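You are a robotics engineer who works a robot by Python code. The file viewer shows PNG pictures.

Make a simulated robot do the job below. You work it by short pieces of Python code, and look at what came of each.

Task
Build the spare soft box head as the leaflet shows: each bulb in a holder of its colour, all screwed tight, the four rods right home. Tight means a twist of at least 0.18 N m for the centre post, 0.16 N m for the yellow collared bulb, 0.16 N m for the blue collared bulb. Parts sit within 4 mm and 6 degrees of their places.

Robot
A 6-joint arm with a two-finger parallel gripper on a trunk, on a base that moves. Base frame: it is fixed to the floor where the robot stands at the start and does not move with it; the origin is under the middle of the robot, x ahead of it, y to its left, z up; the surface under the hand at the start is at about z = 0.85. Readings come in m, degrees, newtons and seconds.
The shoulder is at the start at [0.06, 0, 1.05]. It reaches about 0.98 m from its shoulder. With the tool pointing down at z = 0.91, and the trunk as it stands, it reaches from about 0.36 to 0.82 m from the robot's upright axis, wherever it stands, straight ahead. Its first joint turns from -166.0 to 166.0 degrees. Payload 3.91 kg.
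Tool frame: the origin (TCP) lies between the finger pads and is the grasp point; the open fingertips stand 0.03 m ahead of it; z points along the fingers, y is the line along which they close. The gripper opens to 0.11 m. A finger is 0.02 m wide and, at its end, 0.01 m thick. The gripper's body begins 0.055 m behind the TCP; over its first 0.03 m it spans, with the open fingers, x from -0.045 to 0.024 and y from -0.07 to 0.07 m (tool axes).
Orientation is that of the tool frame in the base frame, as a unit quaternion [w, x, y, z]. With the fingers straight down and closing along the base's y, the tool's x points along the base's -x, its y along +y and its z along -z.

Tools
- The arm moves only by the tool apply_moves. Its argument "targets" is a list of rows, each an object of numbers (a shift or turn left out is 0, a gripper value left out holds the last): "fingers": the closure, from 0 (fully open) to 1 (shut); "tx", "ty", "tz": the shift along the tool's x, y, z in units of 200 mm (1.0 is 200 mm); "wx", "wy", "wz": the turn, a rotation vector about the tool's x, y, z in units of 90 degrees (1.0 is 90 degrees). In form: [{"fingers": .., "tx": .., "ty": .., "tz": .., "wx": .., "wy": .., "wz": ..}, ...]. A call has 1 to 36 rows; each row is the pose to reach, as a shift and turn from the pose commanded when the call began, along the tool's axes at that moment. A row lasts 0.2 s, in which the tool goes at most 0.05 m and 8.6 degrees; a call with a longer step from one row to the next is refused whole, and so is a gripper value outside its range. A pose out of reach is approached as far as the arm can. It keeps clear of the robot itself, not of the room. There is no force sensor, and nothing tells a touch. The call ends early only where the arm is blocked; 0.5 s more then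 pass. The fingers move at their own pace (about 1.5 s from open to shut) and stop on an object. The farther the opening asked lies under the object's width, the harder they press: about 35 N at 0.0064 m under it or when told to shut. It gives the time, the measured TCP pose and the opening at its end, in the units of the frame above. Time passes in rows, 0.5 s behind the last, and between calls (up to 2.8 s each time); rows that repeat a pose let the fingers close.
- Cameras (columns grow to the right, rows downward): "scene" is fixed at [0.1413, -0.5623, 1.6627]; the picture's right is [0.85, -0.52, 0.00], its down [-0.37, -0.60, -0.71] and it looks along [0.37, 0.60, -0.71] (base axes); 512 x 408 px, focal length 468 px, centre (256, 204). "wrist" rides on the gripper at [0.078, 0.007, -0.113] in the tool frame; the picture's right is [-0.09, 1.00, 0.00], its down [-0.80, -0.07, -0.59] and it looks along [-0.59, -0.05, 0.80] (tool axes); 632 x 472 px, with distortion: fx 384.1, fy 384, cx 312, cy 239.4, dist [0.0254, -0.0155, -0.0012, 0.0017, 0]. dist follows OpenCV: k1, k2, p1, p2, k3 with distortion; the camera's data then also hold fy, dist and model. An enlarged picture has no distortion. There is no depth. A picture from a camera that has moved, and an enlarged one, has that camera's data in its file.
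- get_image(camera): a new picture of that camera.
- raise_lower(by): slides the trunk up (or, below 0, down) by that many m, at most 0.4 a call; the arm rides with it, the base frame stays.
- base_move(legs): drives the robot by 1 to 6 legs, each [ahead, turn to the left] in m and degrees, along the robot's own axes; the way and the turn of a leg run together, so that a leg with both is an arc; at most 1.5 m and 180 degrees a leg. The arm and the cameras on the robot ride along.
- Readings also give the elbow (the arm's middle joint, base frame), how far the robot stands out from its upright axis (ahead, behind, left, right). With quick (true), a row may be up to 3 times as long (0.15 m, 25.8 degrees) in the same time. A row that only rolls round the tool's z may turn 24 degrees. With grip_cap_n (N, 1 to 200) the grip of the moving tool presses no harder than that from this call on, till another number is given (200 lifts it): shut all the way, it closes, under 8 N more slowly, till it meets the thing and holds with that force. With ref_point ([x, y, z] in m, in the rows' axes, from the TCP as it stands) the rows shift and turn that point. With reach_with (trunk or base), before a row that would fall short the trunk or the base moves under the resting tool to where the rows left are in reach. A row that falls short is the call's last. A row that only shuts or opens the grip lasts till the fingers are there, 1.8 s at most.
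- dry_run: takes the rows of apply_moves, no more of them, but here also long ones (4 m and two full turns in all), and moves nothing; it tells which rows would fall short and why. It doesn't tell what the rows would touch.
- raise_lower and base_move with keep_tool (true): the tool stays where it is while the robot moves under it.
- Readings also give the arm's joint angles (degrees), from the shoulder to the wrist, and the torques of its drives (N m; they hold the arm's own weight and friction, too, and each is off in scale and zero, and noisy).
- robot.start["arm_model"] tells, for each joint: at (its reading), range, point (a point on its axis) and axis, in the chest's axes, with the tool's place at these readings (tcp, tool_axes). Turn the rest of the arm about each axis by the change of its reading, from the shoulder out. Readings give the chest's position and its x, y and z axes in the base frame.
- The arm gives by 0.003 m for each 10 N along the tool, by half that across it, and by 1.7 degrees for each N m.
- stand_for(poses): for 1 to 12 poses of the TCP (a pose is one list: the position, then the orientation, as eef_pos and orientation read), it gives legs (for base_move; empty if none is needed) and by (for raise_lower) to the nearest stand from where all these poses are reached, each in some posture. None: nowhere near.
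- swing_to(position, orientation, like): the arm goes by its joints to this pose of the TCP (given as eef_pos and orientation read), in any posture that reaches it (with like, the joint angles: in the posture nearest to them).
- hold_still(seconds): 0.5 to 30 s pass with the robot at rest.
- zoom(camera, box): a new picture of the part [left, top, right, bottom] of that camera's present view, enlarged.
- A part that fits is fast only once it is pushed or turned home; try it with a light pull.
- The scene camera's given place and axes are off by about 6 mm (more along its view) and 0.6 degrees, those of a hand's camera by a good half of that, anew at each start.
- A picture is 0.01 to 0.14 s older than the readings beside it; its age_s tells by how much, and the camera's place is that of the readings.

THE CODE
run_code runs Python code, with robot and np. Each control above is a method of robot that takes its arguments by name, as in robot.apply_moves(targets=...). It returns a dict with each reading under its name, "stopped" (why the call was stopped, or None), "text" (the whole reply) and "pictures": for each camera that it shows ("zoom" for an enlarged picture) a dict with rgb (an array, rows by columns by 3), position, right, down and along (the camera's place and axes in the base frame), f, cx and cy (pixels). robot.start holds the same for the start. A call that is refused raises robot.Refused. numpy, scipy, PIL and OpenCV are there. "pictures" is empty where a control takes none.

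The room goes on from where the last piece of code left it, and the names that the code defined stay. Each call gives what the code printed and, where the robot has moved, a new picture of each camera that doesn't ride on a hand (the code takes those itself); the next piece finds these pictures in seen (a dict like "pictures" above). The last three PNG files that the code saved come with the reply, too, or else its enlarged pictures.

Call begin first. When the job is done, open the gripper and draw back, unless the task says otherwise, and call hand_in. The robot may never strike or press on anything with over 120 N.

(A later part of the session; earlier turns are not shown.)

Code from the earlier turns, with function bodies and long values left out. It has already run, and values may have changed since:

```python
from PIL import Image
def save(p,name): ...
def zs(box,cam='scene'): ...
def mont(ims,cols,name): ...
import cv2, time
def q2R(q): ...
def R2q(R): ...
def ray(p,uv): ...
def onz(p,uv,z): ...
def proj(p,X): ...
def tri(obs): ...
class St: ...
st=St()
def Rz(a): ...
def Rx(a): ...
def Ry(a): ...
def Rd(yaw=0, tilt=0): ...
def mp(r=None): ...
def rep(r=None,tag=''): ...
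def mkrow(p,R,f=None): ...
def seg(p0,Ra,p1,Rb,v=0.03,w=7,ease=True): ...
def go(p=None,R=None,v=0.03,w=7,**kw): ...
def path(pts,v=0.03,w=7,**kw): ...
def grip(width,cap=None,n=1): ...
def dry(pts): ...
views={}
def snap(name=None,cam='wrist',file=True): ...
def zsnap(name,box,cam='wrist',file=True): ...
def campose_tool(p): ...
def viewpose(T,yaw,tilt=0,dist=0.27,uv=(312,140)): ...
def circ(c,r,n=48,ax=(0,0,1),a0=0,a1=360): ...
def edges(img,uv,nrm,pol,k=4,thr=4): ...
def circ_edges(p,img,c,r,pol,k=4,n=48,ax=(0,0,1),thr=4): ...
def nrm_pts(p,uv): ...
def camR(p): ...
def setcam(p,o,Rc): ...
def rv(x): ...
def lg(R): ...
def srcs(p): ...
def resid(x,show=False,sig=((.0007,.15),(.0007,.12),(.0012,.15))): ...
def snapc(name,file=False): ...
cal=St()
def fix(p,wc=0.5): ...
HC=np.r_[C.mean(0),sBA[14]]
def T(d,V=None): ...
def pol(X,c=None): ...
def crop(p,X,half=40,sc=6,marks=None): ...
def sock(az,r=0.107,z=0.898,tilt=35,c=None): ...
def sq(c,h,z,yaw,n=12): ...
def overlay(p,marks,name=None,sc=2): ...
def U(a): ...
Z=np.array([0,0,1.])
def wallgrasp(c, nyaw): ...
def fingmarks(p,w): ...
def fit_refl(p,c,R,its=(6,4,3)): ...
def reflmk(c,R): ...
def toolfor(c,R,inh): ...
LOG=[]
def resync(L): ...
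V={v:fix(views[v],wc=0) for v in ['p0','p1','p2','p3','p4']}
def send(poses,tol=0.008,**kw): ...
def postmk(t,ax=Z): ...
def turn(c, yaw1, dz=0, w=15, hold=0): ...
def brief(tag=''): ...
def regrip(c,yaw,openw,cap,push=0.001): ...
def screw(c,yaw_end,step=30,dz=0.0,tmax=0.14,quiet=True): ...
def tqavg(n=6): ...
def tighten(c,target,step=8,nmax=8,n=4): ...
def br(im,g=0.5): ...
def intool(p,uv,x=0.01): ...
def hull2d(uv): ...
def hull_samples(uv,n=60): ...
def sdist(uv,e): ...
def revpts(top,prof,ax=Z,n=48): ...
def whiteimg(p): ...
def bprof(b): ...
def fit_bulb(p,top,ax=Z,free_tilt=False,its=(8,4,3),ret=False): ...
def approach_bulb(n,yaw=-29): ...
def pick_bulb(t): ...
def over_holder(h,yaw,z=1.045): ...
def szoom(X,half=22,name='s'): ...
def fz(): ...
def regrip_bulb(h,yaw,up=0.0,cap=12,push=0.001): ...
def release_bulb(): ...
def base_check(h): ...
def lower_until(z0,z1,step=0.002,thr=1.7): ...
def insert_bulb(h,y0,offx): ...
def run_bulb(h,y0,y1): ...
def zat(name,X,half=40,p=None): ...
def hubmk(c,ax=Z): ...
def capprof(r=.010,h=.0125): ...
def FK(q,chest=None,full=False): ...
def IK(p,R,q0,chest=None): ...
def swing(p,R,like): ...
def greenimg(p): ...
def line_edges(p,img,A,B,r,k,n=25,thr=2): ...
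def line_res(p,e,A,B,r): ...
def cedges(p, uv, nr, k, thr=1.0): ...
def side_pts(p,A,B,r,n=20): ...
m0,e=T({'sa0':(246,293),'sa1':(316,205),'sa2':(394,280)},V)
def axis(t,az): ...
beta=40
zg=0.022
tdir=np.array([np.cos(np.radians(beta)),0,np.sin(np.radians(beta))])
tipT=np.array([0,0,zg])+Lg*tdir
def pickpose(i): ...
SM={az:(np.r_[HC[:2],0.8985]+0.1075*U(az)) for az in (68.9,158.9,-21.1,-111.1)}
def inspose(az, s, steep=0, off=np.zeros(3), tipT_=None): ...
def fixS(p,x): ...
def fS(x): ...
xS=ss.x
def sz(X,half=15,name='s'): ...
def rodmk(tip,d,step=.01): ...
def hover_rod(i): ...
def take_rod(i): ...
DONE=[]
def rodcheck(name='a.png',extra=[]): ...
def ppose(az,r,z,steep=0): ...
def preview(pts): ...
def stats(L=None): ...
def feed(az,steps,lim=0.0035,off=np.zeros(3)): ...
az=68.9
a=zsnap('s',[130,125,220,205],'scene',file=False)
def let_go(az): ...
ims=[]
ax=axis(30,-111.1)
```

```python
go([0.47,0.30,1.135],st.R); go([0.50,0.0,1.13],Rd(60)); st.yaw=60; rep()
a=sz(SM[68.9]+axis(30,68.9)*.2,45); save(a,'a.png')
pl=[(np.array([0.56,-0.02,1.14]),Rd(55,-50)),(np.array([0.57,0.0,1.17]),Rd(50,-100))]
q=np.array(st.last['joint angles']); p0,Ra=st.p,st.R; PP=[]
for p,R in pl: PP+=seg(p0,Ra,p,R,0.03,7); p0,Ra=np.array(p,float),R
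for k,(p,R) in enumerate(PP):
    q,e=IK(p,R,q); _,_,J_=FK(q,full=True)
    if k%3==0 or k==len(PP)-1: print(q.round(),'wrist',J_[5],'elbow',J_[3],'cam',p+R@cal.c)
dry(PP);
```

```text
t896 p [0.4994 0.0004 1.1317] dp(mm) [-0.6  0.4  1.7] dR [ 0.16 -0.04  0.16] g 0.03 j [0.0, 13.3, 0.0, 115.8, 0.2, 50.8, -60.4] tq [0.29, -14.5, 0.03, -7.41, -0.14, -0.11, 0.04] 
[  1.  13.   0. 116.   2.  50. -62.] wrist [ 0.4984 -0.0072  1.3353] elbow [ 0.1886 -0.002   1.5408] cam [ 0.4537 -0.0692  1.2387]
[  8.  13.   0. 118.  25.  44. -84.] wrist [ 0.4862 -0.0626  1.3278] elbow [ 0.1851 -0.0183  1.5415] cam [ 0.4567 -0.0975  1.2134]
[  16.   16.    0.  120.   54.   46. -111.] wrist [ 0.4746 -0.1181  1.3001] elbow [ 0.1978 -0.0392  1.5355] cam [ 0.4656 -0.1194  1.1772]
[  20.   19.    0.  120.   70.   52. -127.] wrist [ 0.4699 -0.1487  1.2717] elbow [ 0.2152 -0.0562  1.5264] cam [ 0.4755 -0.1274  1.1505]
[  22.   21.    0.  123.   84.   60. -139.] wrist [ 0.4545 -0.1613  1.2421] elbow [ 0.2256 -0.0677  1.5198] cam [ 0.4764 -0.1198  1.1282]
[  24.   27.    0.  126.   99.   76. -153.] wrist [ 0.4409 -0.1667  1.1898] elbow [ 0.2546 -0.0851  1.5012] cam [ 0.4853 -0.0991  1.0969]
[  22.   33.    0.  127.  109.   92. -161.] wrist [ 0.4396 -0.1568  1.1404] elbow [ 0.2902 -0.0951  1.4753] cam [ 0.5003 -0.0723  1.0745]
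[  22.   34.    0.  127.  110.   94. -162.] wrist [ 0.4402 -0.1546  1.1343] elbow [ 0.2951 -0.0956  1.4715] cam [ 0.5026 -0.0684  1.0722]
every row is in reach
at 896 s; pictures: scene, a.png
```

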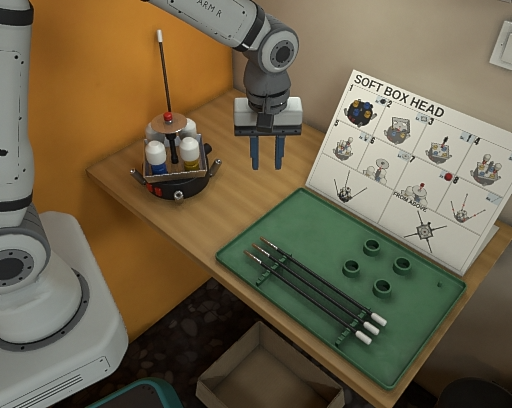

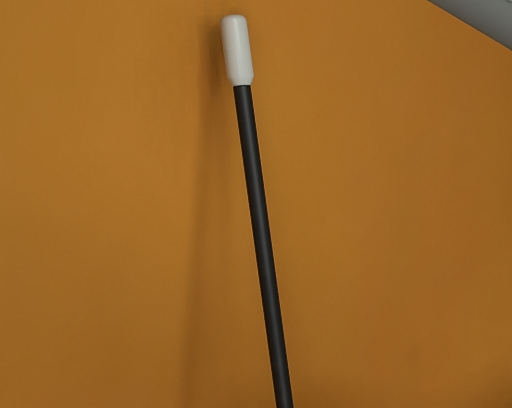

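```python
home=(st.p.copy(),st.R.copy())
path(pl); rep()
up1=fix(snapc('up1')); Image.fromarray(cv2.resize(up1['rgb'][::-1,::-1],None,fx=2,fy=2,interpolation=cv2.INTER_CUBIC)).save('a.png')
path([pl[0],home]); rep()
```

```text
t901 p [0.5699 0.0008 1.171 ] dp(mm) [-0.1  0.8  1. ] dR [-0.1   0.02 -0.04] g 0.03 j [22.0, 33.4, 0.0, 127.3, 110.3, 93.4, -161.8] tq [1.07, -18.71, 0.07, -4.78, 0.22, 0.9, 0.05] 
 t905 p [0.5003 0.0022 1.1316] dp(mm) [0.3 2.2 1.6] dR [-0.5  -0.29 -0.16] g 0.03 j [-0.4, 13.2, 0.0, 115.8, -0.5, 50.7, -59.1] tq [1.13, -14.09, -0.08, -7.92, 0.01, 0.03, -0.02]
at 905 s; pictures: scene, a.png
```

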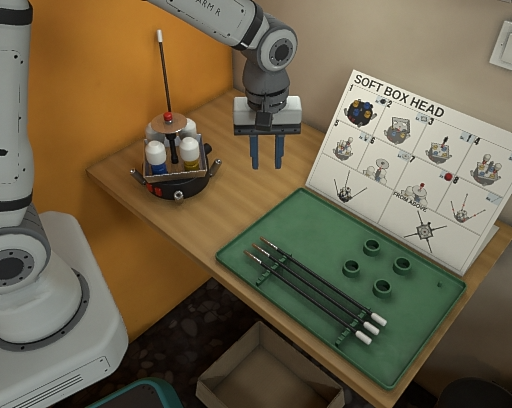

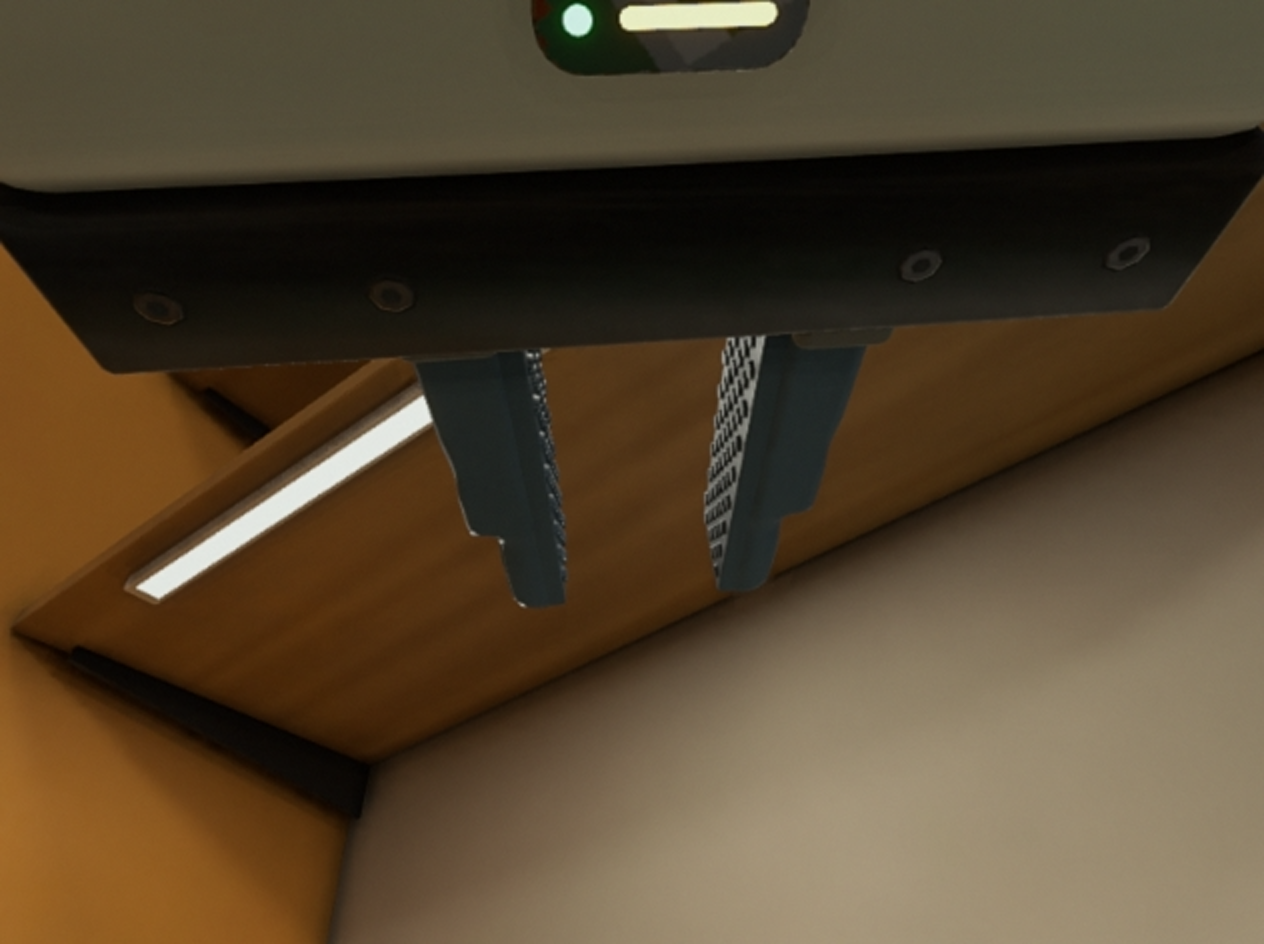

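```python
for uv in [(12,632),(372,765)]:
    o_,d_=ray(up1,(631-uv[0]/2,471-uv[1]/2)); n_=U(105.95); X=o_+d_*((0.220-(o_-HC)@n_)/(d_@n_)); print(X,(X-HC)@U(15.95))
turn(st.p,-74,w=20); hover_rod(1); stats()
```

```text
[0.48   0.5661 1.4333] 0.10652883669871495
[0.7986 0.6572 1.443 ] 0.4378655877276334
 t911 p [ 0.5063 -0.1481  0.9196] dp(mm) [0.3 0.  2.2] dR [-0.14 -0.07  0.08] g 0.0178 j [29.6, 51.6, 0.0, 98.3, 29.9, 64.3, 22.7] tq [0.84, -24.36, -0.11, -4.87, 0.21, 0.5, 0.05] 
mean off [-0.09  0.62  0.33] [-0.04 -0.05  0.05] 44
at 911 s; pictures: scene, a.png
```

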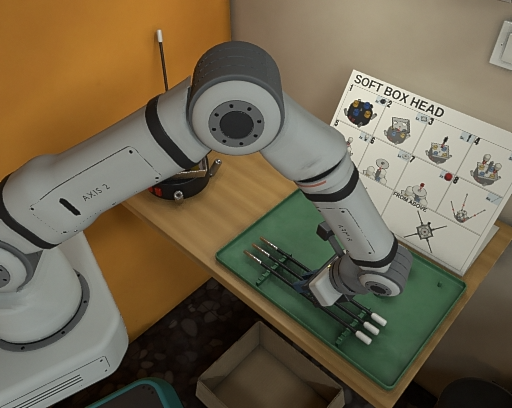

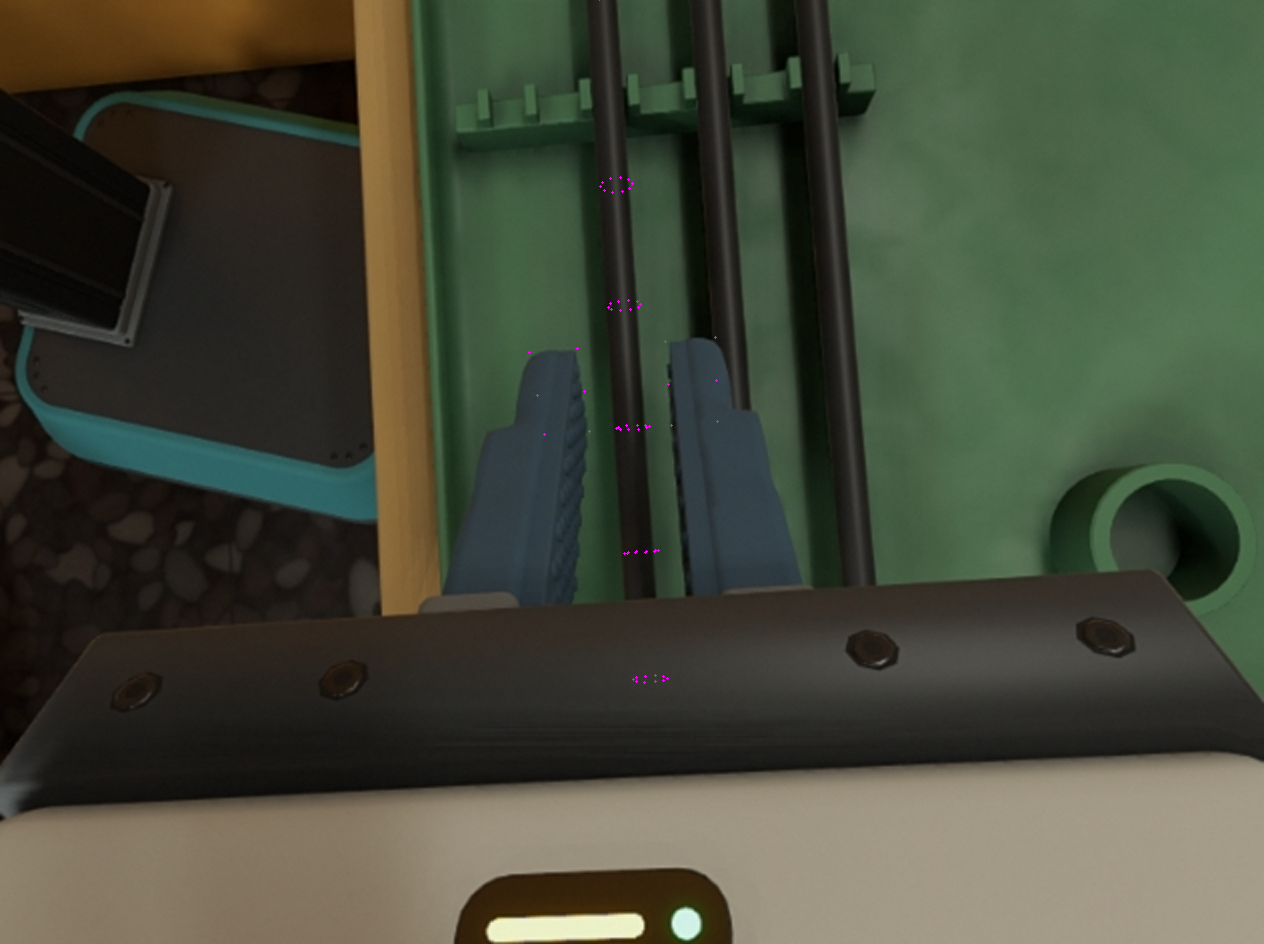

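```python
st.p=st.p+np.array([0,.0003,.0002]); LOG.clear()
take_rod(1)
def tpose(tip,yaw,steep=0):
    R=Rd(yaw,-(60-beta)-steep); return np.array(tip)-R@tipT,R
def gpose(g,yaw,tilt):
    R=Rd(yaw,tilt); return np.array(g)-R@[0,0,zg],R
G0=[0.50,-0.03,1.10]
pl=[gpose(G0,-60,5),gpose(G0,-20,-15),gpose(G0,40,-15),gpose(G0,100,-15),gpose(G0,158.9,-15),
    tpose([0.42,0.13,0.96],158.9),tpose([0.32,0.25,0.96],158.9),tpose([0.315,0.35,0.95],158.9),inspose(158.9,-0.03),inspose(158.9,-0.012)]
preview(pl); preview(pl+[inspose(158.9,0.04)])
```

```text
t913 p [ 0.5062 -0.1481  0.8888] dp(mm) [0.2 0.  1.4] dR [-0.14 -0.07  0.08] g 0.0178 j [29.6, 55.3, 0.0, 97.2, 30.5, 62.1, 21.3] tq [0.8, -24.9, -0.04, -4.72, 0.27, 0.55, 0.01] 
 t914 p [ 0.5066 -0.1481  0.8893] dp(mm) [0.6 0.  1.9] dR [-0.14 -0.07  0.08] g 0.0066 j [29.6, 55.3, 0.0, 97.1, 30.4, 62.2, 21.4] tq [0.85, -24.48, -0.1, -4.88, 0.24, 0.66, 0.0] 
 t918 p [ 0.5058 -0.1476  1.0882] dp(mm) [-0.2  0.5  0.8] dR [-0.14 -0.07  0.08] g 0.0066 j [29.6, 34.3, 0.0, 98.2, 27.1, 79.6, 31.4] tq [0.82, -20.76, -0.11, -7.14, 0.44, 0.68, 0.03] 
jmin [ -55.    6.    0.   99.   -9.   31. -167.] jmax [ 29.  34.   0. 131.  27.  79.  51.]
{'wall': 0.044, 'wall_hand': 0.033, 'head': 0.017, 'head_hand': 0.078, 'arm': 0.164, 'others': 0.157, 'others_arm': 0.278, 'zmin': 0.909} wrist z max 1.327 max x 0.592 ik 0.00
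jmin [ -55.    6.    0.   99.   -9.   31. -167.] jmax [ 29.  34.   0. 131.  27.  79.  51.]
{'wall': 0.044, 'wall_hand': 0.033, 'head': 0.006, 'head_hand': 0.033, 'arm': 0.164, 'others': 0.143, 'others_arm': 0.245, 'zmin': 0.864} wrist z max 1.327 max x 0.592 ik 0.00
at 918 s; pictures: scene
```

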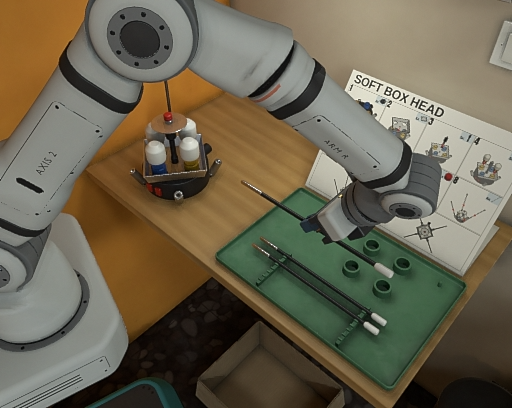

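```python
pl[4]=gpose(G0,135,-15); pl[5]=tpose([0.42,0.13,0.96],150)
preview(pl)
path(pl[:5],v=0.025,w=7); rep(); path(pl[5:8],v=0.025,w=6); rep(); go(*pl[8],v=0.012); rep(); go(*pl[9],v=0.008); rep()
def tipcheck(az,name='a.png'):
    ax=axis(30,az); p_=st.p; tip=p_+st.R@tipT; d=st.R@tdir
    z=sz(SM[az]+ax*.012,15); z2=sz(tip-d*.30,15)
    mk=np.vstack([circ(SM[az],.0098,24,ax),circ(SM[az],.0044,12,ax),rodmk(tip,d)])
    mont([overlay(z,mk,sc=2)[:,150:900],overlay(z2,mk,sc=2)[:,150:900]],2,name)
tipcheck(158.9); stats()
```

```text
jmin [ -55.    6.    0.   99.   -9.   31. -149.] jmax [ 29.  34.   0. 131.  27.  79.  51.]
{'wall': 0.044, 'wall_hand': 0.033, 'head': 0.017, 'head_hand': 0.078, 'arm': 0.17, 'others': 0.157, 'others_arm': 0.278, 'zmin': 0.909} wrist z max 1.327 max x 0.592 ik 0.00
 t928 p [ 0.5035 -0.0327  1.122 ] dp(mm) [-0.5  1.3  0.7] dR [-0.09 -0.16 -0.18] g 0.0066 j [8.3, 20.1, 0.0, 108.5, 9.9, 63.6, -148.6] tq [0.72, -16.95, 0.0, -7.57, 0.03, 0.21, 0.05] 
 t934 p [0.2467 0.3758 1.1075] dp(mm) [-0.7 -0.3 -1.7] dR [-0.16 -0.3  -0.05] g 0.0066 j [-54.4, 15.4, 0.0, 119.3, 24.2, 53.0, -120.4] tq [1.23, -15.31, -0.01, -6.8, 0.34, 0.05, -0.02] 
 t935 p [0.2562 0.3958 1.0823] dp(mm) [ 0.1  0.3 -1.4] dR [-0.25 -0.28  0.08] g 0.0066 j [-54.9, 20.2, 0.0, 116.9, 25.0, 50.7, -121.4] tq [1.07, -17.07, -0.19, -6.81, 0.31, 0.08, -0.01] 
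 t936 p [0.2642 0.3934 1.068 ] dp(mm) [-0.3  1.1 -0.1] dR [-0.23 -0.17  0.08] g 0.0066 j [-53.8, 22.0, 0.0, 117.2, 25.6, 49.1, -123.4] tq [0.81, -17.13, 0.09, -6.59, 0.21, 0.12, -0.01] 
mean off [-0.11  0.38  0.61] [-0.16 -0.13  0.02] 10
at 936 s; pictures: scene, a.png
```

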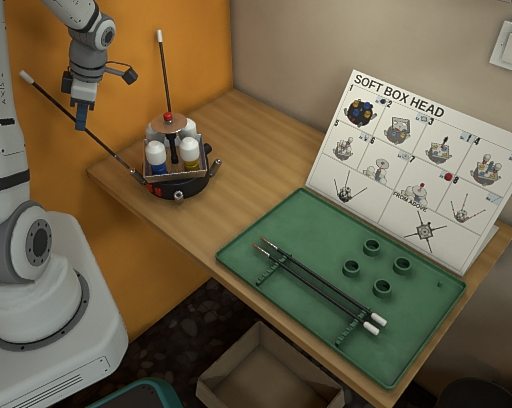

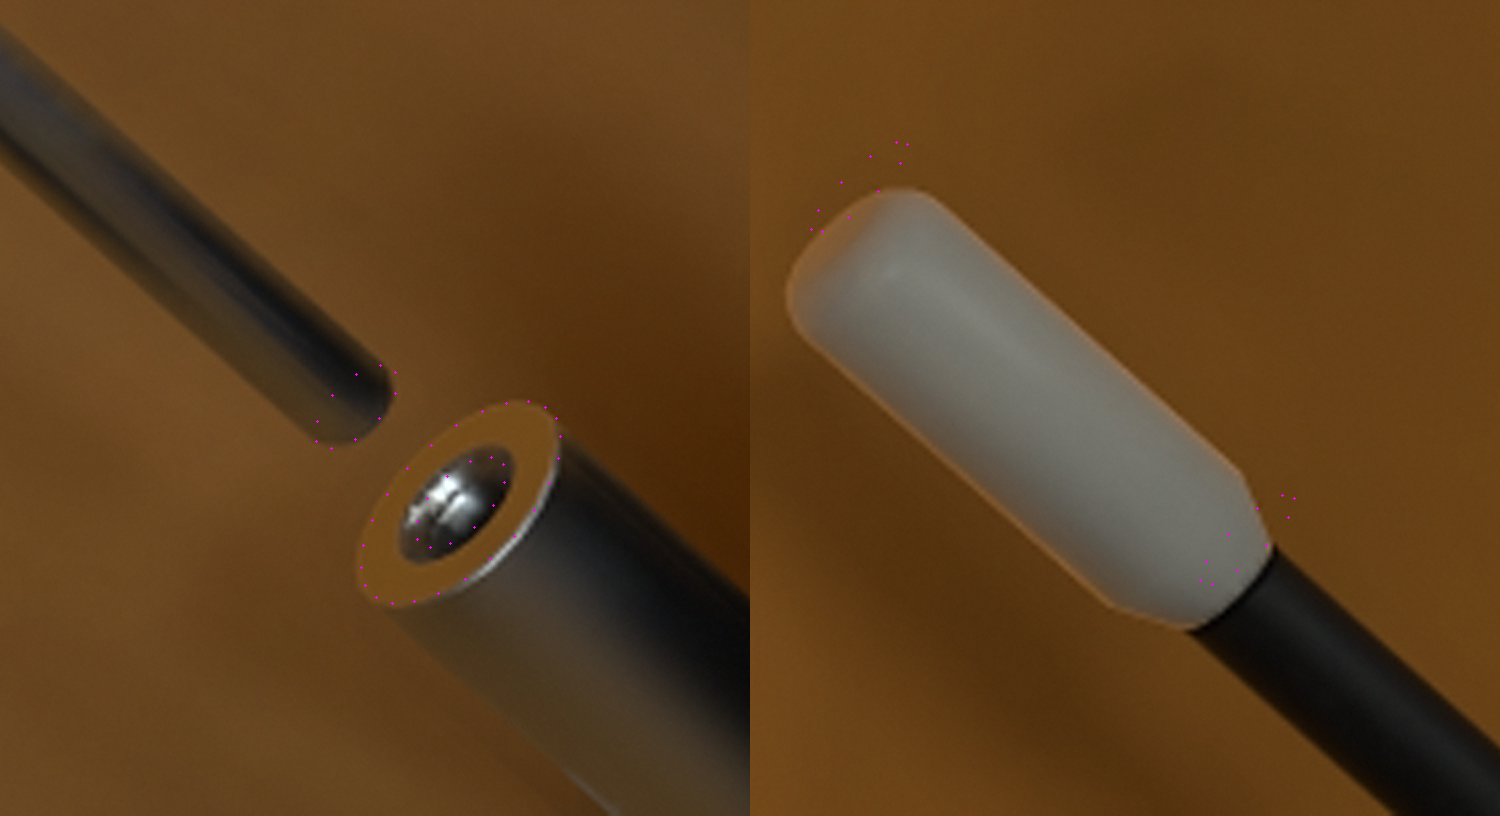

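```python
az=158.9
def seat(az,steep):
    r=feed(az,[(s_,steep) for s_ in (-.005,-.001,.002,.005,.010,.016,.022,.028,.034,.038)],lim=0.0028)
    if r is not None: return False
    r=feed(az,[(s_,steep) for s_ in (.040,.0415,.043,.0445,.046,.0475)],lim=0.004)
    return r
r=seat(az,0.4); print(r); tipcheck(az)
```

```text
s -0.005 lag -0.1 tang -0.2 norm 0.2 dR [ 0.04 -0.14  0.02] tq [0.79, -17.25] [-6.86, 0.12, 0.1, 0.08]
s -0.001 lag 0.2 tang -0.9 norm 1.0 dR [-0.07 -0.12  0.04] tq [0.93, -17.29] [-6.38, 0.23, 0.13, 0.01]
s 0.002 lag -0.3 tang 0.2 norm 0.3 dR [-0.07 -0.12  0.04] tq [0.37, -16.99] [-6.71, 0.14, 0.09, 0.06]
s 0.005 lag -0.9 tang -0.5 norm 0.1 dR [-0.07 -0.12  0.04] tq [0.38, -17.38] [-6.38, 0.15, 0.09, 0.07]
s 0.010 lag -1.0 tang 1.3 norm 0.2 dR [ 0.04 -0.14  0.02] tq [0.85, -17.23] [-6.44, 0.23, 0.13, 0.02]
s 0.016 lag 0.8 tang -1.0 norm 0.2 dR [-0.09 -0.23  0.03] tq [0.64, -17.37] [-6.66, 0.18, 0.1, 0.02]
s 0.022 lag 0.2 tang -0.1 norm 0.3 dR [ 0.02 -0.25  0.01] tq [1.17, -17.49] [-6.58, 0.31, 0.28, 0.0]
s 0.028 lag 0.5 tang 0.1 norm 0.4 dR [-0.09 -0.23  0.03] tq [0.29, -18.13] [-6.6, 0.12, 0.23, 0.06]
s 0.034 lag 0.6 tang 0.0 norm 1.4 dR [ 0.04 -0.14  0.02] tq [0.86, -18.28] [-5.97, 0.21, 0.12, -0.01]
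s 0.038 lag 0.7 tang 0.2 norm 0.9 dR [-0.07 -0.12  0.04] tq [0.91, -18.3] [-5.9, 0.29, 0.15, -0.01]
s 0.040 lag 0.3 tang 0.8 norm -0.1 dR [ 0.04 -0.14  0.02] tq [1.55, -16.98] [-5.76, 0.03, -0.09, -0.01]
s 0.042 lag 1.7 tang 0.8 norm 0.0 dR [ 0.04 -0.14  0.02] tq [0.98, -16.07] [-5.57, -0.2, -0.18, 0.05]
s 0.043 lag 3.2 tang 0.3 norm 0.1 dR [-0.09 -0.12 -0.08] tq [1.93, -14.7] [-4.88, -0.73, -0.93, -0.01]
s 0.044 lag 4.6 tang 0.9 norm -0.4 dR [ 0.18 -0.05 -0.  ] tq [3.05, -12.18] [-4.15, -0.93, -1.25, -0.05]
0.0445
at 945 s; pictures: scene, a.png
```

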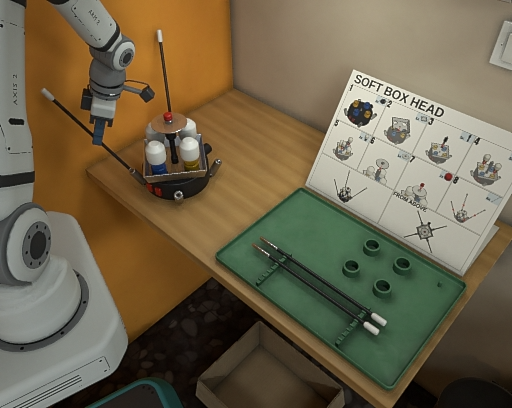

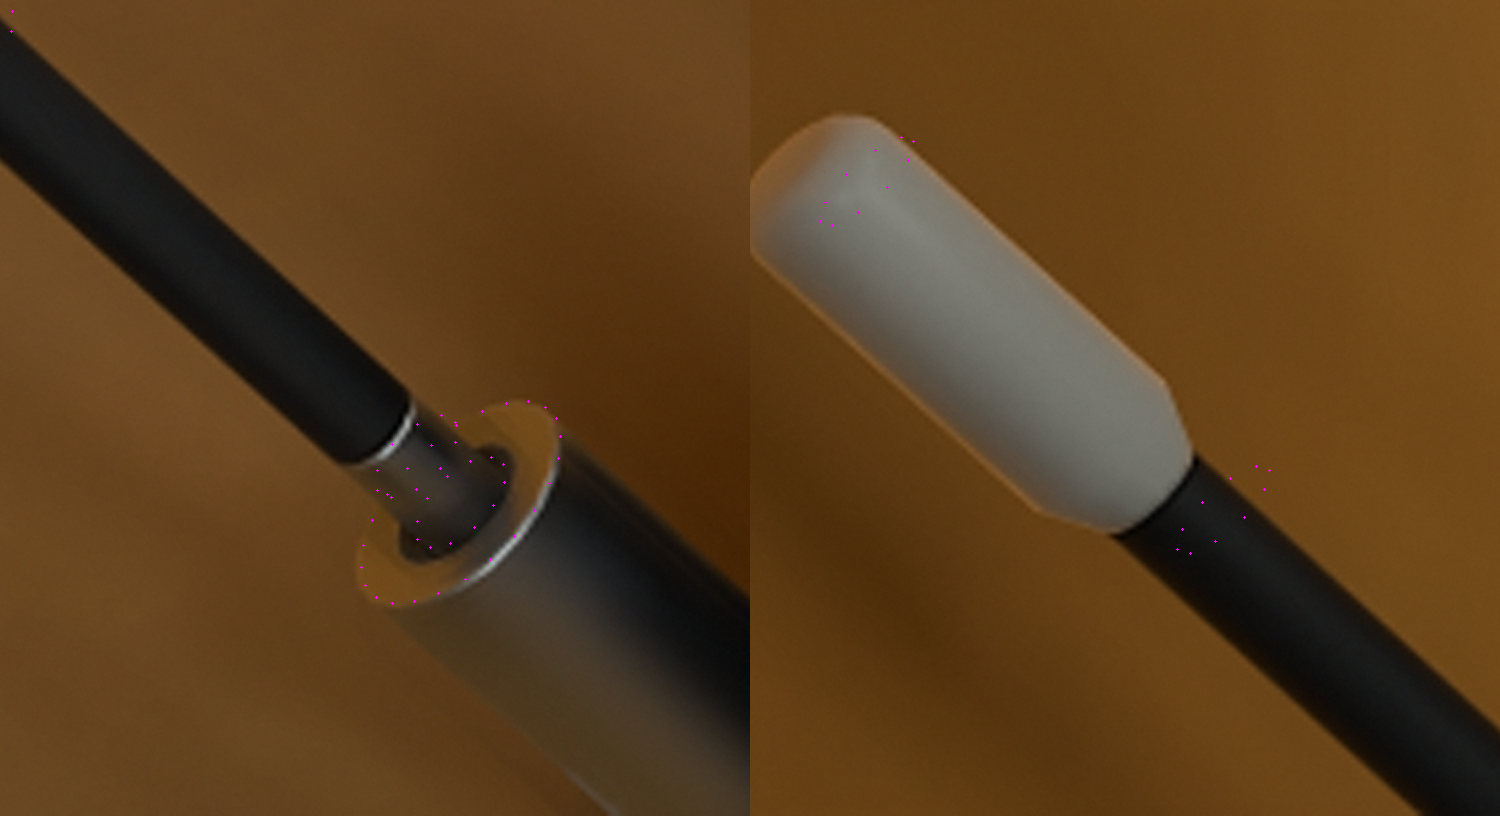

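```python
feed(az,[(.0408,0.4)]); let_go(az)
path([(np.array([0.40,0.29,1.135]),st.R),(np.array([0.50,0.0,1.13]),Rd(130))]); st.yaw=130; rep()
turn(st.p,-74,w=20); hover_rod(2)
```

```text
s 0.041 lag 1.0 tang 0.7 norm -0.2 dR [ 0.18 -0.05 -0.  ] tq [0.88, -17.56] [-5.65, -0.09, -0.15, 0.01]
 t950 p [0.3274 0.3685 1.1306] dp(mm) [-0.2  0.6 -0.1] dR [ 0.04 -0.14  0.02] g 0.0296 j [-45.8, 19.0, 0.0, 109.8, 21.3, 61.1, -125.1] tq [0.71, -15.97, 0.09, -7.43, 0.21, 0.21, 0.04] 
 t954 p [ 0.5009 -0.0007  1.1302] dp(mm) [ 0.9 -0.7  0.2] dR [-0.1   0.05  0.05] g 0.0296 j [-0.1, 13.5, 0.0, 115.7, -0.2, 50.9, -129.9] tq [0.36, -14.61, -0.08, -7.35, -0.14, -0.11, 0.03] 
 t961 p [ 0.531  -0.1414  0.9181] dp(mm) [ 0.3 -0.4  0.7] dR [-0.17 -0.1   0.14] g 0.0178 j [27.8, 53.4, 0.0, 94.3, 30.3, 65.8, 25.0] tq [0.46, -24.86, -0.06, -5.02, 0.36, 0.52, 0.0]
at 961 s; pictures: scene, a.png
```

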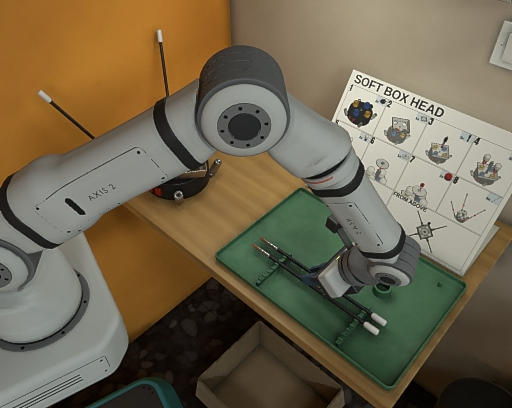

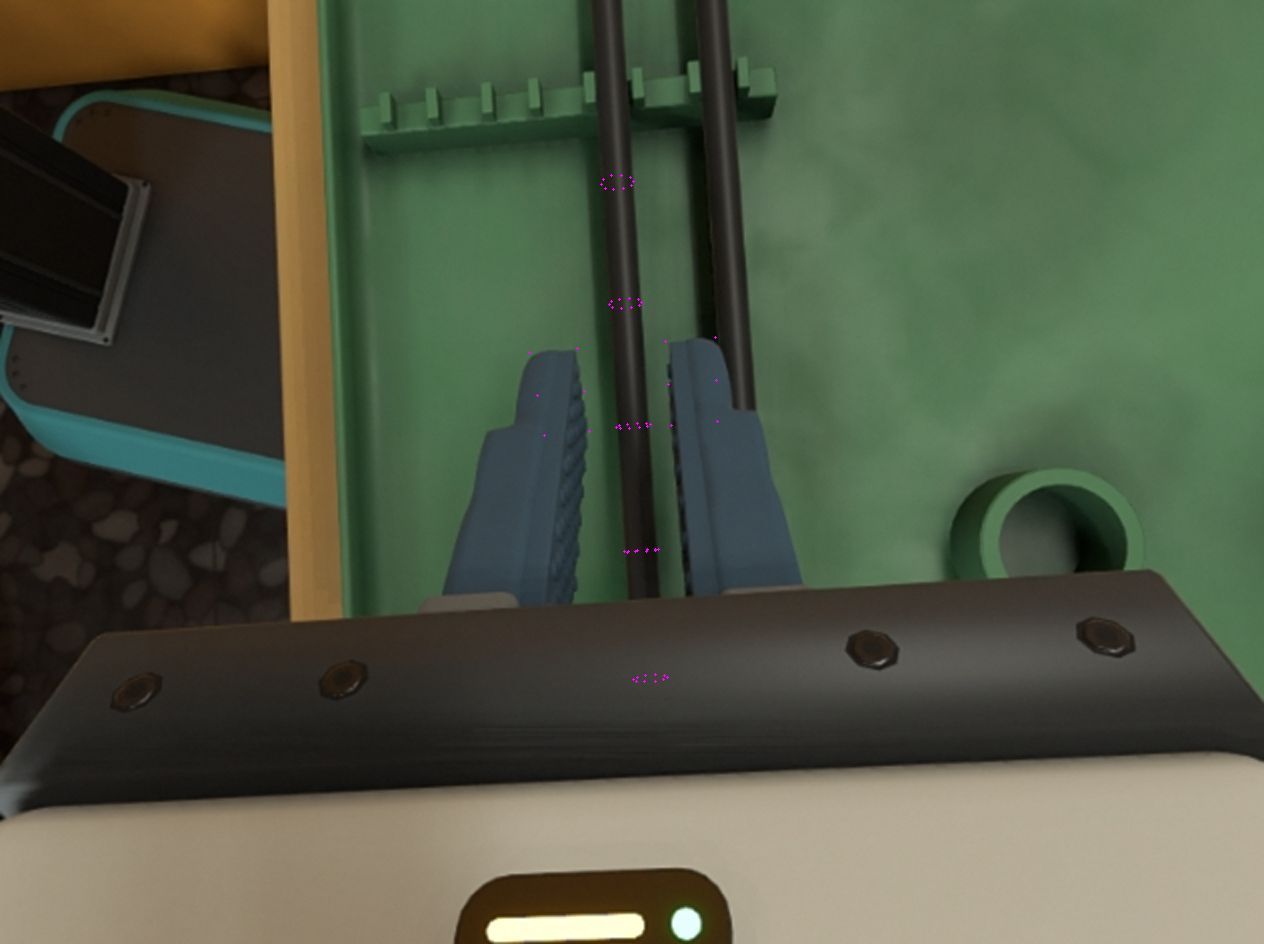

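```python
take_rod(2)
az=-21.1
pl=[gpose([0.53,-0.03,1.10],-60,5),gpose([0.56,0.06,1.10],-35,-15),ppose(-30,0.155,0.95),inspose(az,-0.03),inspose(az,-0.012)]
preview(pl+[inspose(az,0.04)])
```

```text
t962 p [ 0.5323 -0.1402  0.89  ] dp(mm) [1.6 0.8 2.6] dR [-0.16  0.08  0.13] g 0.0178 j [27.7, 56.7, 0.0, 93.1, 30.9, 63.9, 23.8] tq [0.62, -25.15, 0.03, -5.05, 0.26, 0.52, 0.0] 
 t964 p [ 0.5304 -0.1393  0.8881] dp(mm) [-0.3  1.7  0.7] dR [-0.14 -0.07  0.08] g 0.0067 j [27.7, 56.7, 0.0, 93.2, 30.9, 63.8, 23.8] tq [0.81, -24.68, -0.1, -5.2, 0.29, 0.51, 0.02] 
 t968 p [ 0.5317 -0.1405  1.0888] dp(mm) [1.  0.5 1.4] dR [-0.24  0.09  0.32] g 0.0067 j [27.7, 36.4, 0.0, 94.2, 27.8, 80.6, 33.7] tq [0.68, -21.66, -0.02, -7.31, 0.49, 0.67, 0.02] 
jmin [-32.  17.   0.  93. -29.  34.  34.] jmax [ 27.  36.   0. 113.  28.  80.  77.]
{'wall': 0.267, 'wall_hand': 0.223, 'head': 0.006, 'head_hand': 0.033, 'arm': 0.174, 'others': 0.143, 'others_arm': 0.245, 'zmin': 0.864} wrist z max 1.327 max x 0.711 ik 0.00
at 968 s; pictures: scene
```

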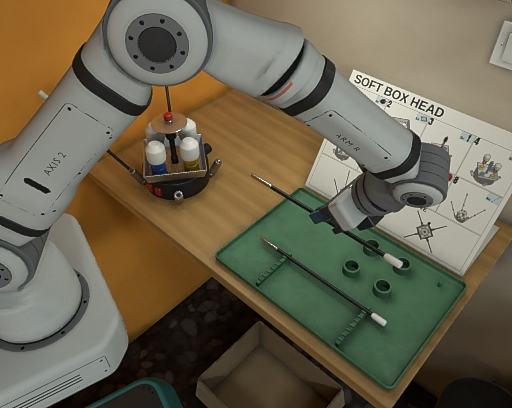

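```python
path(pl[:3],v=0.025,w=6); rep(); go(*pl[3],v=0.012); rep(); go(*pl[4],v=0.008); rep(); tipcheck(az)
```

```text
t973 p [0.6359 0.2121 1.109 ] dp(mm) [ 0.9  0.5 -0.2] dR [ 0.1  -0.06 -0.  ] g 0.0067 j [-25.7, 31.8, 0.0, 92.4, -22.9, 46.4, 70.2] tq [0.32, -21.86, -0.04, -8.07, -0.24, -0.28, 0.07] 
 t975 p [0.6192 0.2562 1.0836] dp(mm) [-0.7  1.1 -0.1] dR [-0.24  0.12 -0.01] g 0.0067 j [-29.7, 33.6, 0.0, 93.9, -23.6, 42.0, 66.9] tq [0.77, -23.11, 0.13, -8.01, -0.23, -0.27, 0.0] 
 t976 p [0.6107 0.2578 1.0675] dp(mm) [-0.8 -0.6 -0.6] dR [-0.19 -0.    0.23] g 0.0067 j [-30.4, 34.0, 0.0, 96.0, -24.9, 39.9, 69.2] tq [1.41, -23.05, 0.04, -7.66, -0.29, -0.25, -0.03]
at 976 s; pictures: scene, a.png
```

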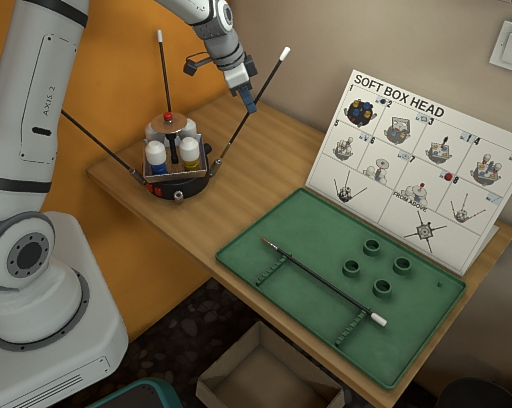

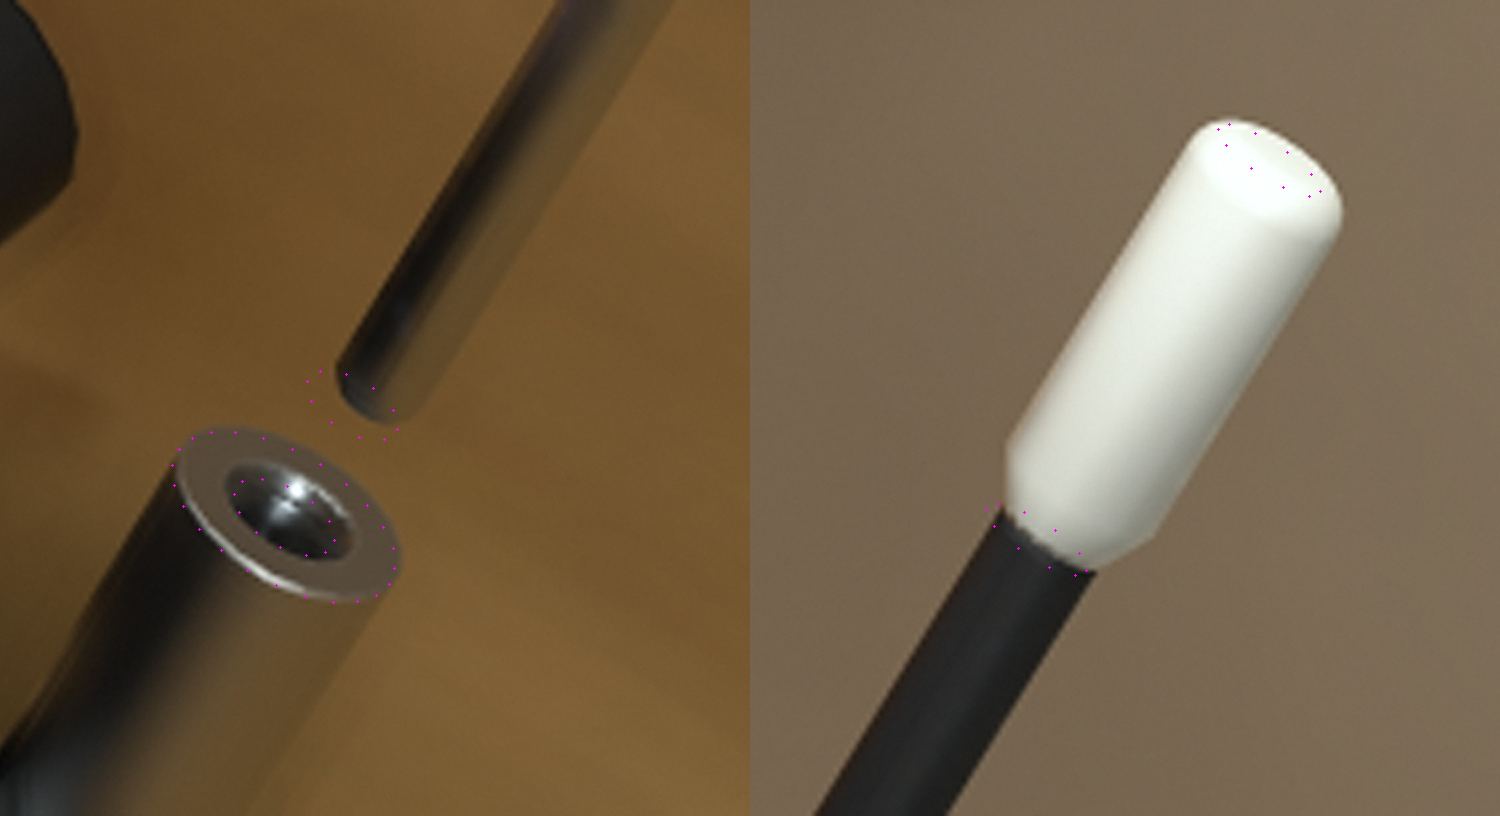

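```python
def seat(az,steep,off):
    r=feed(az,[(s_,steep) for s_ in (-.005,-.001,.002,.005,.010,.016,.022,.028,.034,.038)],lim=0.0028,off=off)
    if r is not None: return False
    return feed(az,[(s_,steep) for s_ in (.040,.0415,.043,.0445,.046,.0475)],lim=0.004,off=off)
off=0.0008*(-U(az)*np.cos(np.radians(30))+Z*0.5)
r=seat(az,0,off); print(r); tipcheck(az)
```

```text
s -0.005 lag 0.6 tang 1.0 norm -0.3 dR [-0.17 -0.12  0.01] tq [0.5, -22.71] [-7.42, -0.26, -0.19, 0.07]
s -0.001 lag -0.1 tang 0.4 norm -0.0 dR [-0.17 -0.12  0.01] tq [0.57, -22.62] [-7.59, -0.28, -0.19, 0.02]
s 0.002 lag -0.3 tang 1.3 norm -1.0 dR [-0.17 -0.12  0.01] tq [0.62, -22.06] [-7.48, -0.3, -0.23, 0.03]
s 0.005 lag 1.2 tang 0.6 norm -0.2 dR [-0.28  0.02  0.1 ] tq [0.34, -22.05] [-8.05, -0.21, -0.21, 0.04]
s 0.010 lag 0.1 tang 0.3 norm -0.1 dR [-0.19 -0.    0.23] tq [0.31, -22.94] [-7.6, -0.33, -0.3, 0.08]
s 0.016 lag -0.8 tang -0.5 norm -0.8 dR [-0.17 -0.01  0.12] tq [0.64, -22.18] [-7.46, -0.31, -0.2, 0.04]
s 0.022 lag -0.5 tang 0.6 norm -0.5 dR [-0.28  0.02  0.1 ] tq [0.44, -22.04] [-7.83, -0.16, -0.21, 0.01]
s 0.028 lag -0.3 tang 0.9 norm 0.0 dR [-0.08 -0.14  0.14] tq [0.48, -22.11] [-7.63, -0.35, -0.16, 0.03]
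s 0.034 lag 0.3 tang 1.3 norm -0.3 dR [-0.26  0.13  0.1 ] tq [0.93, -21.87] [-7.57, -0.18, -0.3, 0.03]
s 0.038 lag -0.4 tang 0.8 norm -0.8 dR [-0.08 -0.14  0.14] tq [0.77, -22.46] [-7.48, -0.25, -0.08, 0.03]
s 0.040 lag -0.1 tang 1.5 norm -0.1 dR [-0.19 -0.12  0.12] tq [0.8, -22.13] [-7.34, -0.17, -0.12, 0.0]
s 0.042 lag 0.9 tang 1.4 norm 0.0 dR [-0.19 -0.12  0.12] tq [-0.49, -20.9] [-6.18, -0.03, -0.18, 0.1]
s 0.043 lag 2.2 tang -0.7 norm -1.6 dR [-0.23 -0.22  0.24] tq [-0.96, -18.07] [-5.31, 0.34, -0.24, 0.12]
s 0.044 lag 3.7 tang -0.7 norm -2.0 dR [-0.38 -0.31  0.33] tq [-1.6, -15.65] [-3.43, 0.74, -0.05, 0.1]
s 0.046 lag 5.1 tang -0.8 norm -2.2 dR [-0.23 -0.34  0.13] tq [-2.09, -14.82] [-2.28, 0.96, -0.03, 0.14]
0.046
at 986 s; pictures: scene, a.png
```

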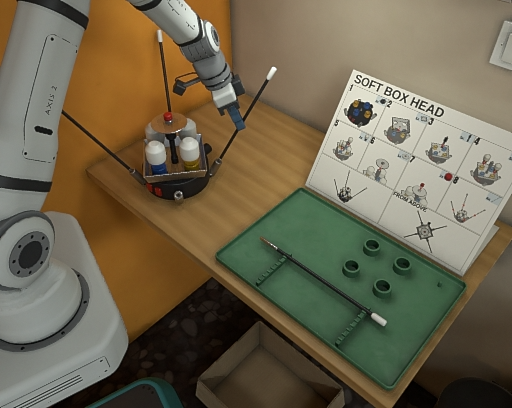

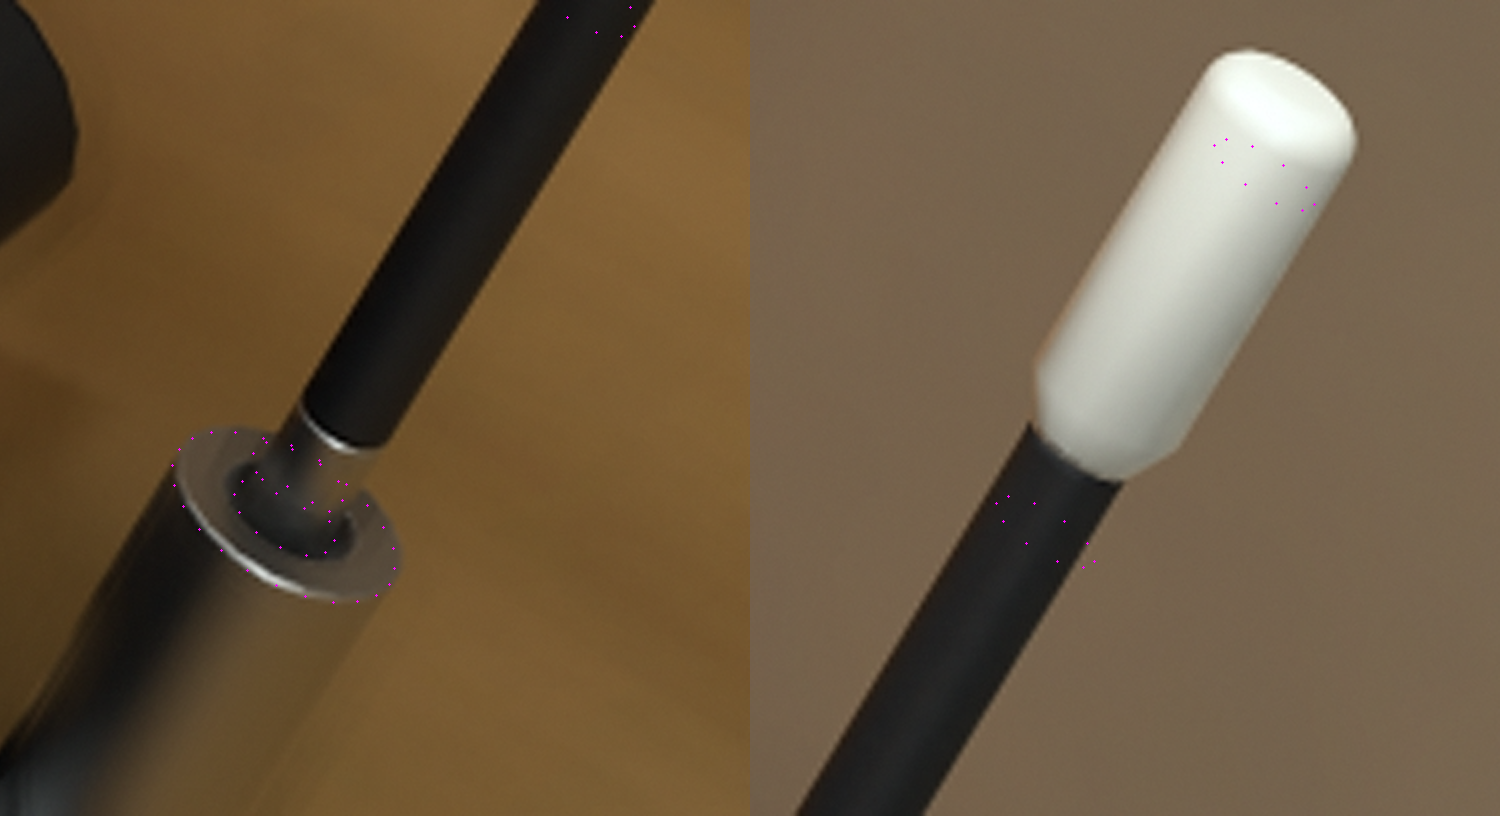

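```python
feed(az,[(.0415,0)],off=off); let_go(az)
path([(np.array([0.50,0.20,1.135]),st.R),(np.array([0.50,0.0,1.13]),Rd(-40))]); st.yaw=-40; rep()
turn(st.p,-74,w=20); hover_rod(3)
```

```text
s 0.042 lag 0.8 tang -0.9 norm -1.0 dR [-0.21 -0.11  0.23] tq [0.23, -20.2] [-6.23, 0.06, -0.05, 0.0]
 t990 p [0.5481 0.2831 1.1306] dp(mm) [-1.1  0.7  0.3] dR [-0.1  -0.13  0.25] g 0.0298 j [-36.0, 24.6, 0.0, 101.0, -23.8, 45.8, 72.4] tq [1.08, -18.61, 0.0, -8.2, -0.25, -0.14, -0.02] 
 t994 p [0.4988 0.0005 1.1314] dp(mm) [-1.2  0.5  1.4] dR [-0.04 -0.11  0.01] g 0.0298 j [0.0, 13.2, 0.0, 115.8, 0.0, 50.9, 40.0] tq [0.24, -14.34, -0.19, -7.73, -0.1, -0.03, 0.05] 
 t999 p [ 0.5545 -0.1339  0.9197] dp(mm) [-1.1  0.1  2.3] dR [-0.17 -0.1   0.14] g 0.0177 j [26.0, 55.0, 0.0, 90.1, 30.8, 67.5, 27.3] tq [0.7, -25.55, -0.27, -5.33, 0.28, 0.5, 0.04]
at 999 s; pictures: scene, a.png
```

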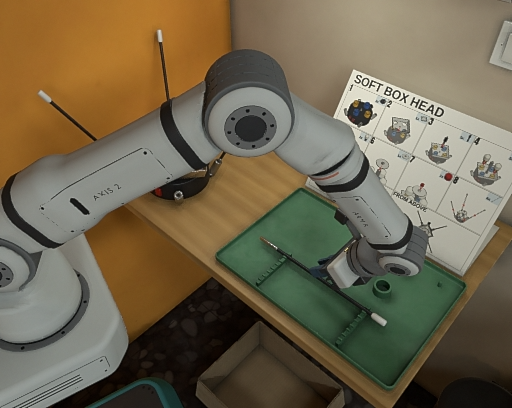

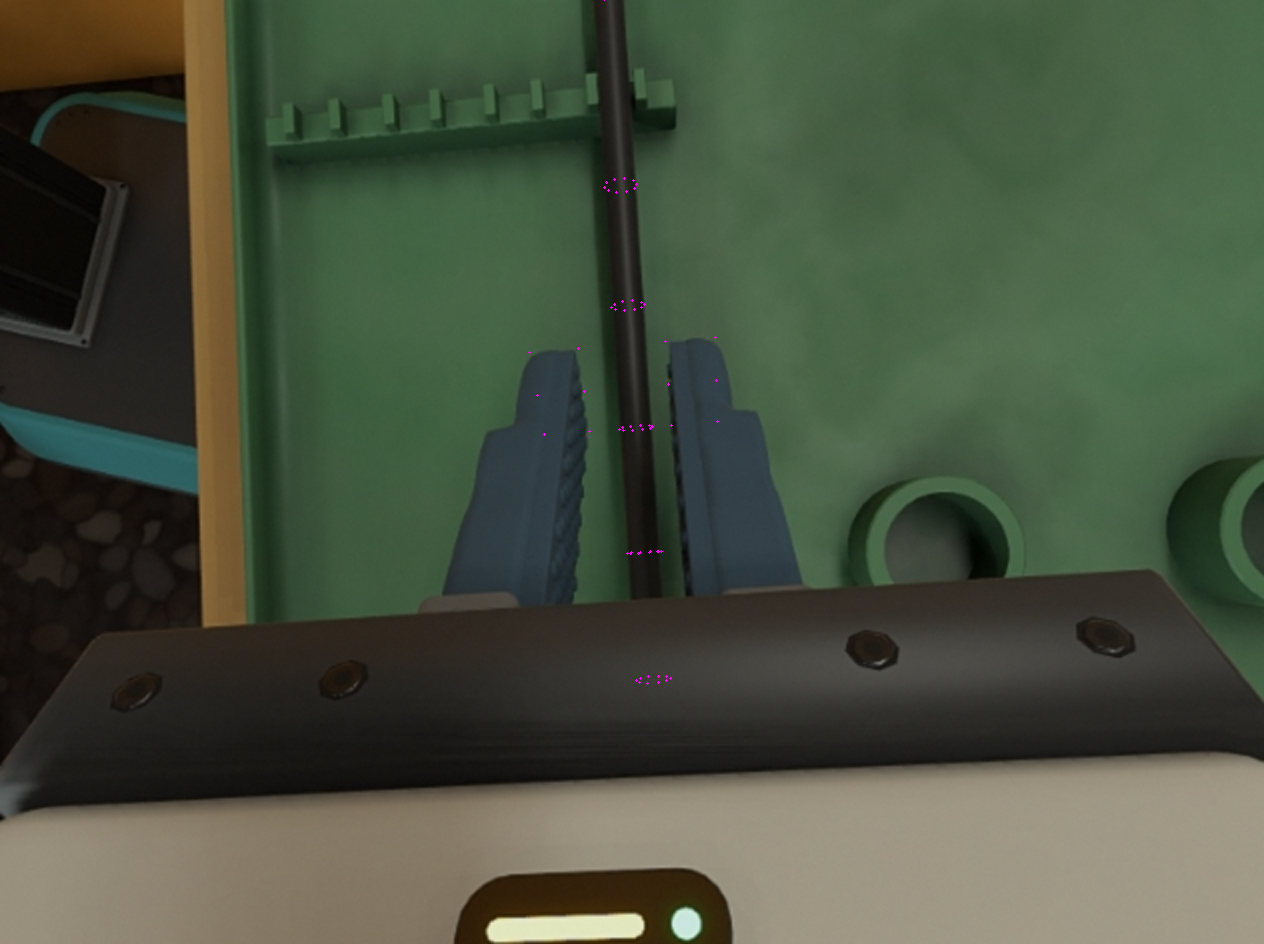

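```python
take_rod(3)
az=-111.1
pl0=[gpose([0.53,-0.05,1.10],-55,5),gpose([0.52,-0.02,1.10],-25,-20)]
pl=[gpose([0.48,0.0,1.10],-70,-20),tpose([0.41,0.16,0.95],-105),inspose(az,-0.03),inspose(az,-0.012)]
preview(pl0+pl+[inspose(az,0.04)])
path(pl0,v=0.025,w=6); rep(); rodcheck()
```

```text
t1001 p [ 0.5559 -0.1354  0.8884] dp(mm) [ 0.3 -1.4  1. ] dR [-0.25 -0.04  0.17] g 0.0177 j [26.0, 58.4, 0.0, 88.8, 31.3, 65.6, 26.2] tq [0.5, -26.21, 0.05, -5.1, 0.39, 0.53, -0.04] 
 t1003 p [ 0.5557 -0.1349  0.8885] dp(mm) [ 0.1 -0.9  1.1] dR [-0.25 -0.04  0.17] g 0.0069 j [26.0, 58.3, 0.0, 88.8, 31.3, 65.6, 26.2] tq [1.0, -24.91, 0.1, -5.37, 0.12, 0.19, 0.03] 
 t1006 p [ 0.5573 -0.1337  1.0892] dp(mm) [1.7 0.3 1.8] dR [-0.25 -0.04  0.17] g 0.0069 j [26.0, 38.7, 0.0, 90.0, 28.5, 81.7, 35.8] tq [0.71, -23.8, -0.12, -6.93, 0.55, 0.65, 0.07] 
jmin [-35.   9.   0.  90. -29.  28.  35.] jmax [ 26.  38.   0. 128.  28.  81. 157.]
{'wall': 0.284, 'wall_hand': 0.227, 'head': 0.006, 'head_hand': 0.033, 'arm': 0.173, 'others': 0.143, 'others_arm': 0.245, 'zmin': 0.864} wrist z max 1.327 max x 0.607 ik 0.00
 t1010 p [ 0.5133 -0.0169  1.122 ] dp(mm) [ 0.1 -0.1  1.3] dR [ 0.01 -0.16  0.16] g 0.0069 j [-1.9, 9.1, 0.0, 125.8, -19.0, 28.4, 42.2] tq [0.6, -13.23, -0.12, -7.69, -0.12, -0.27, 0.0]
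at 1010 s; pictures: scene, a.png
```

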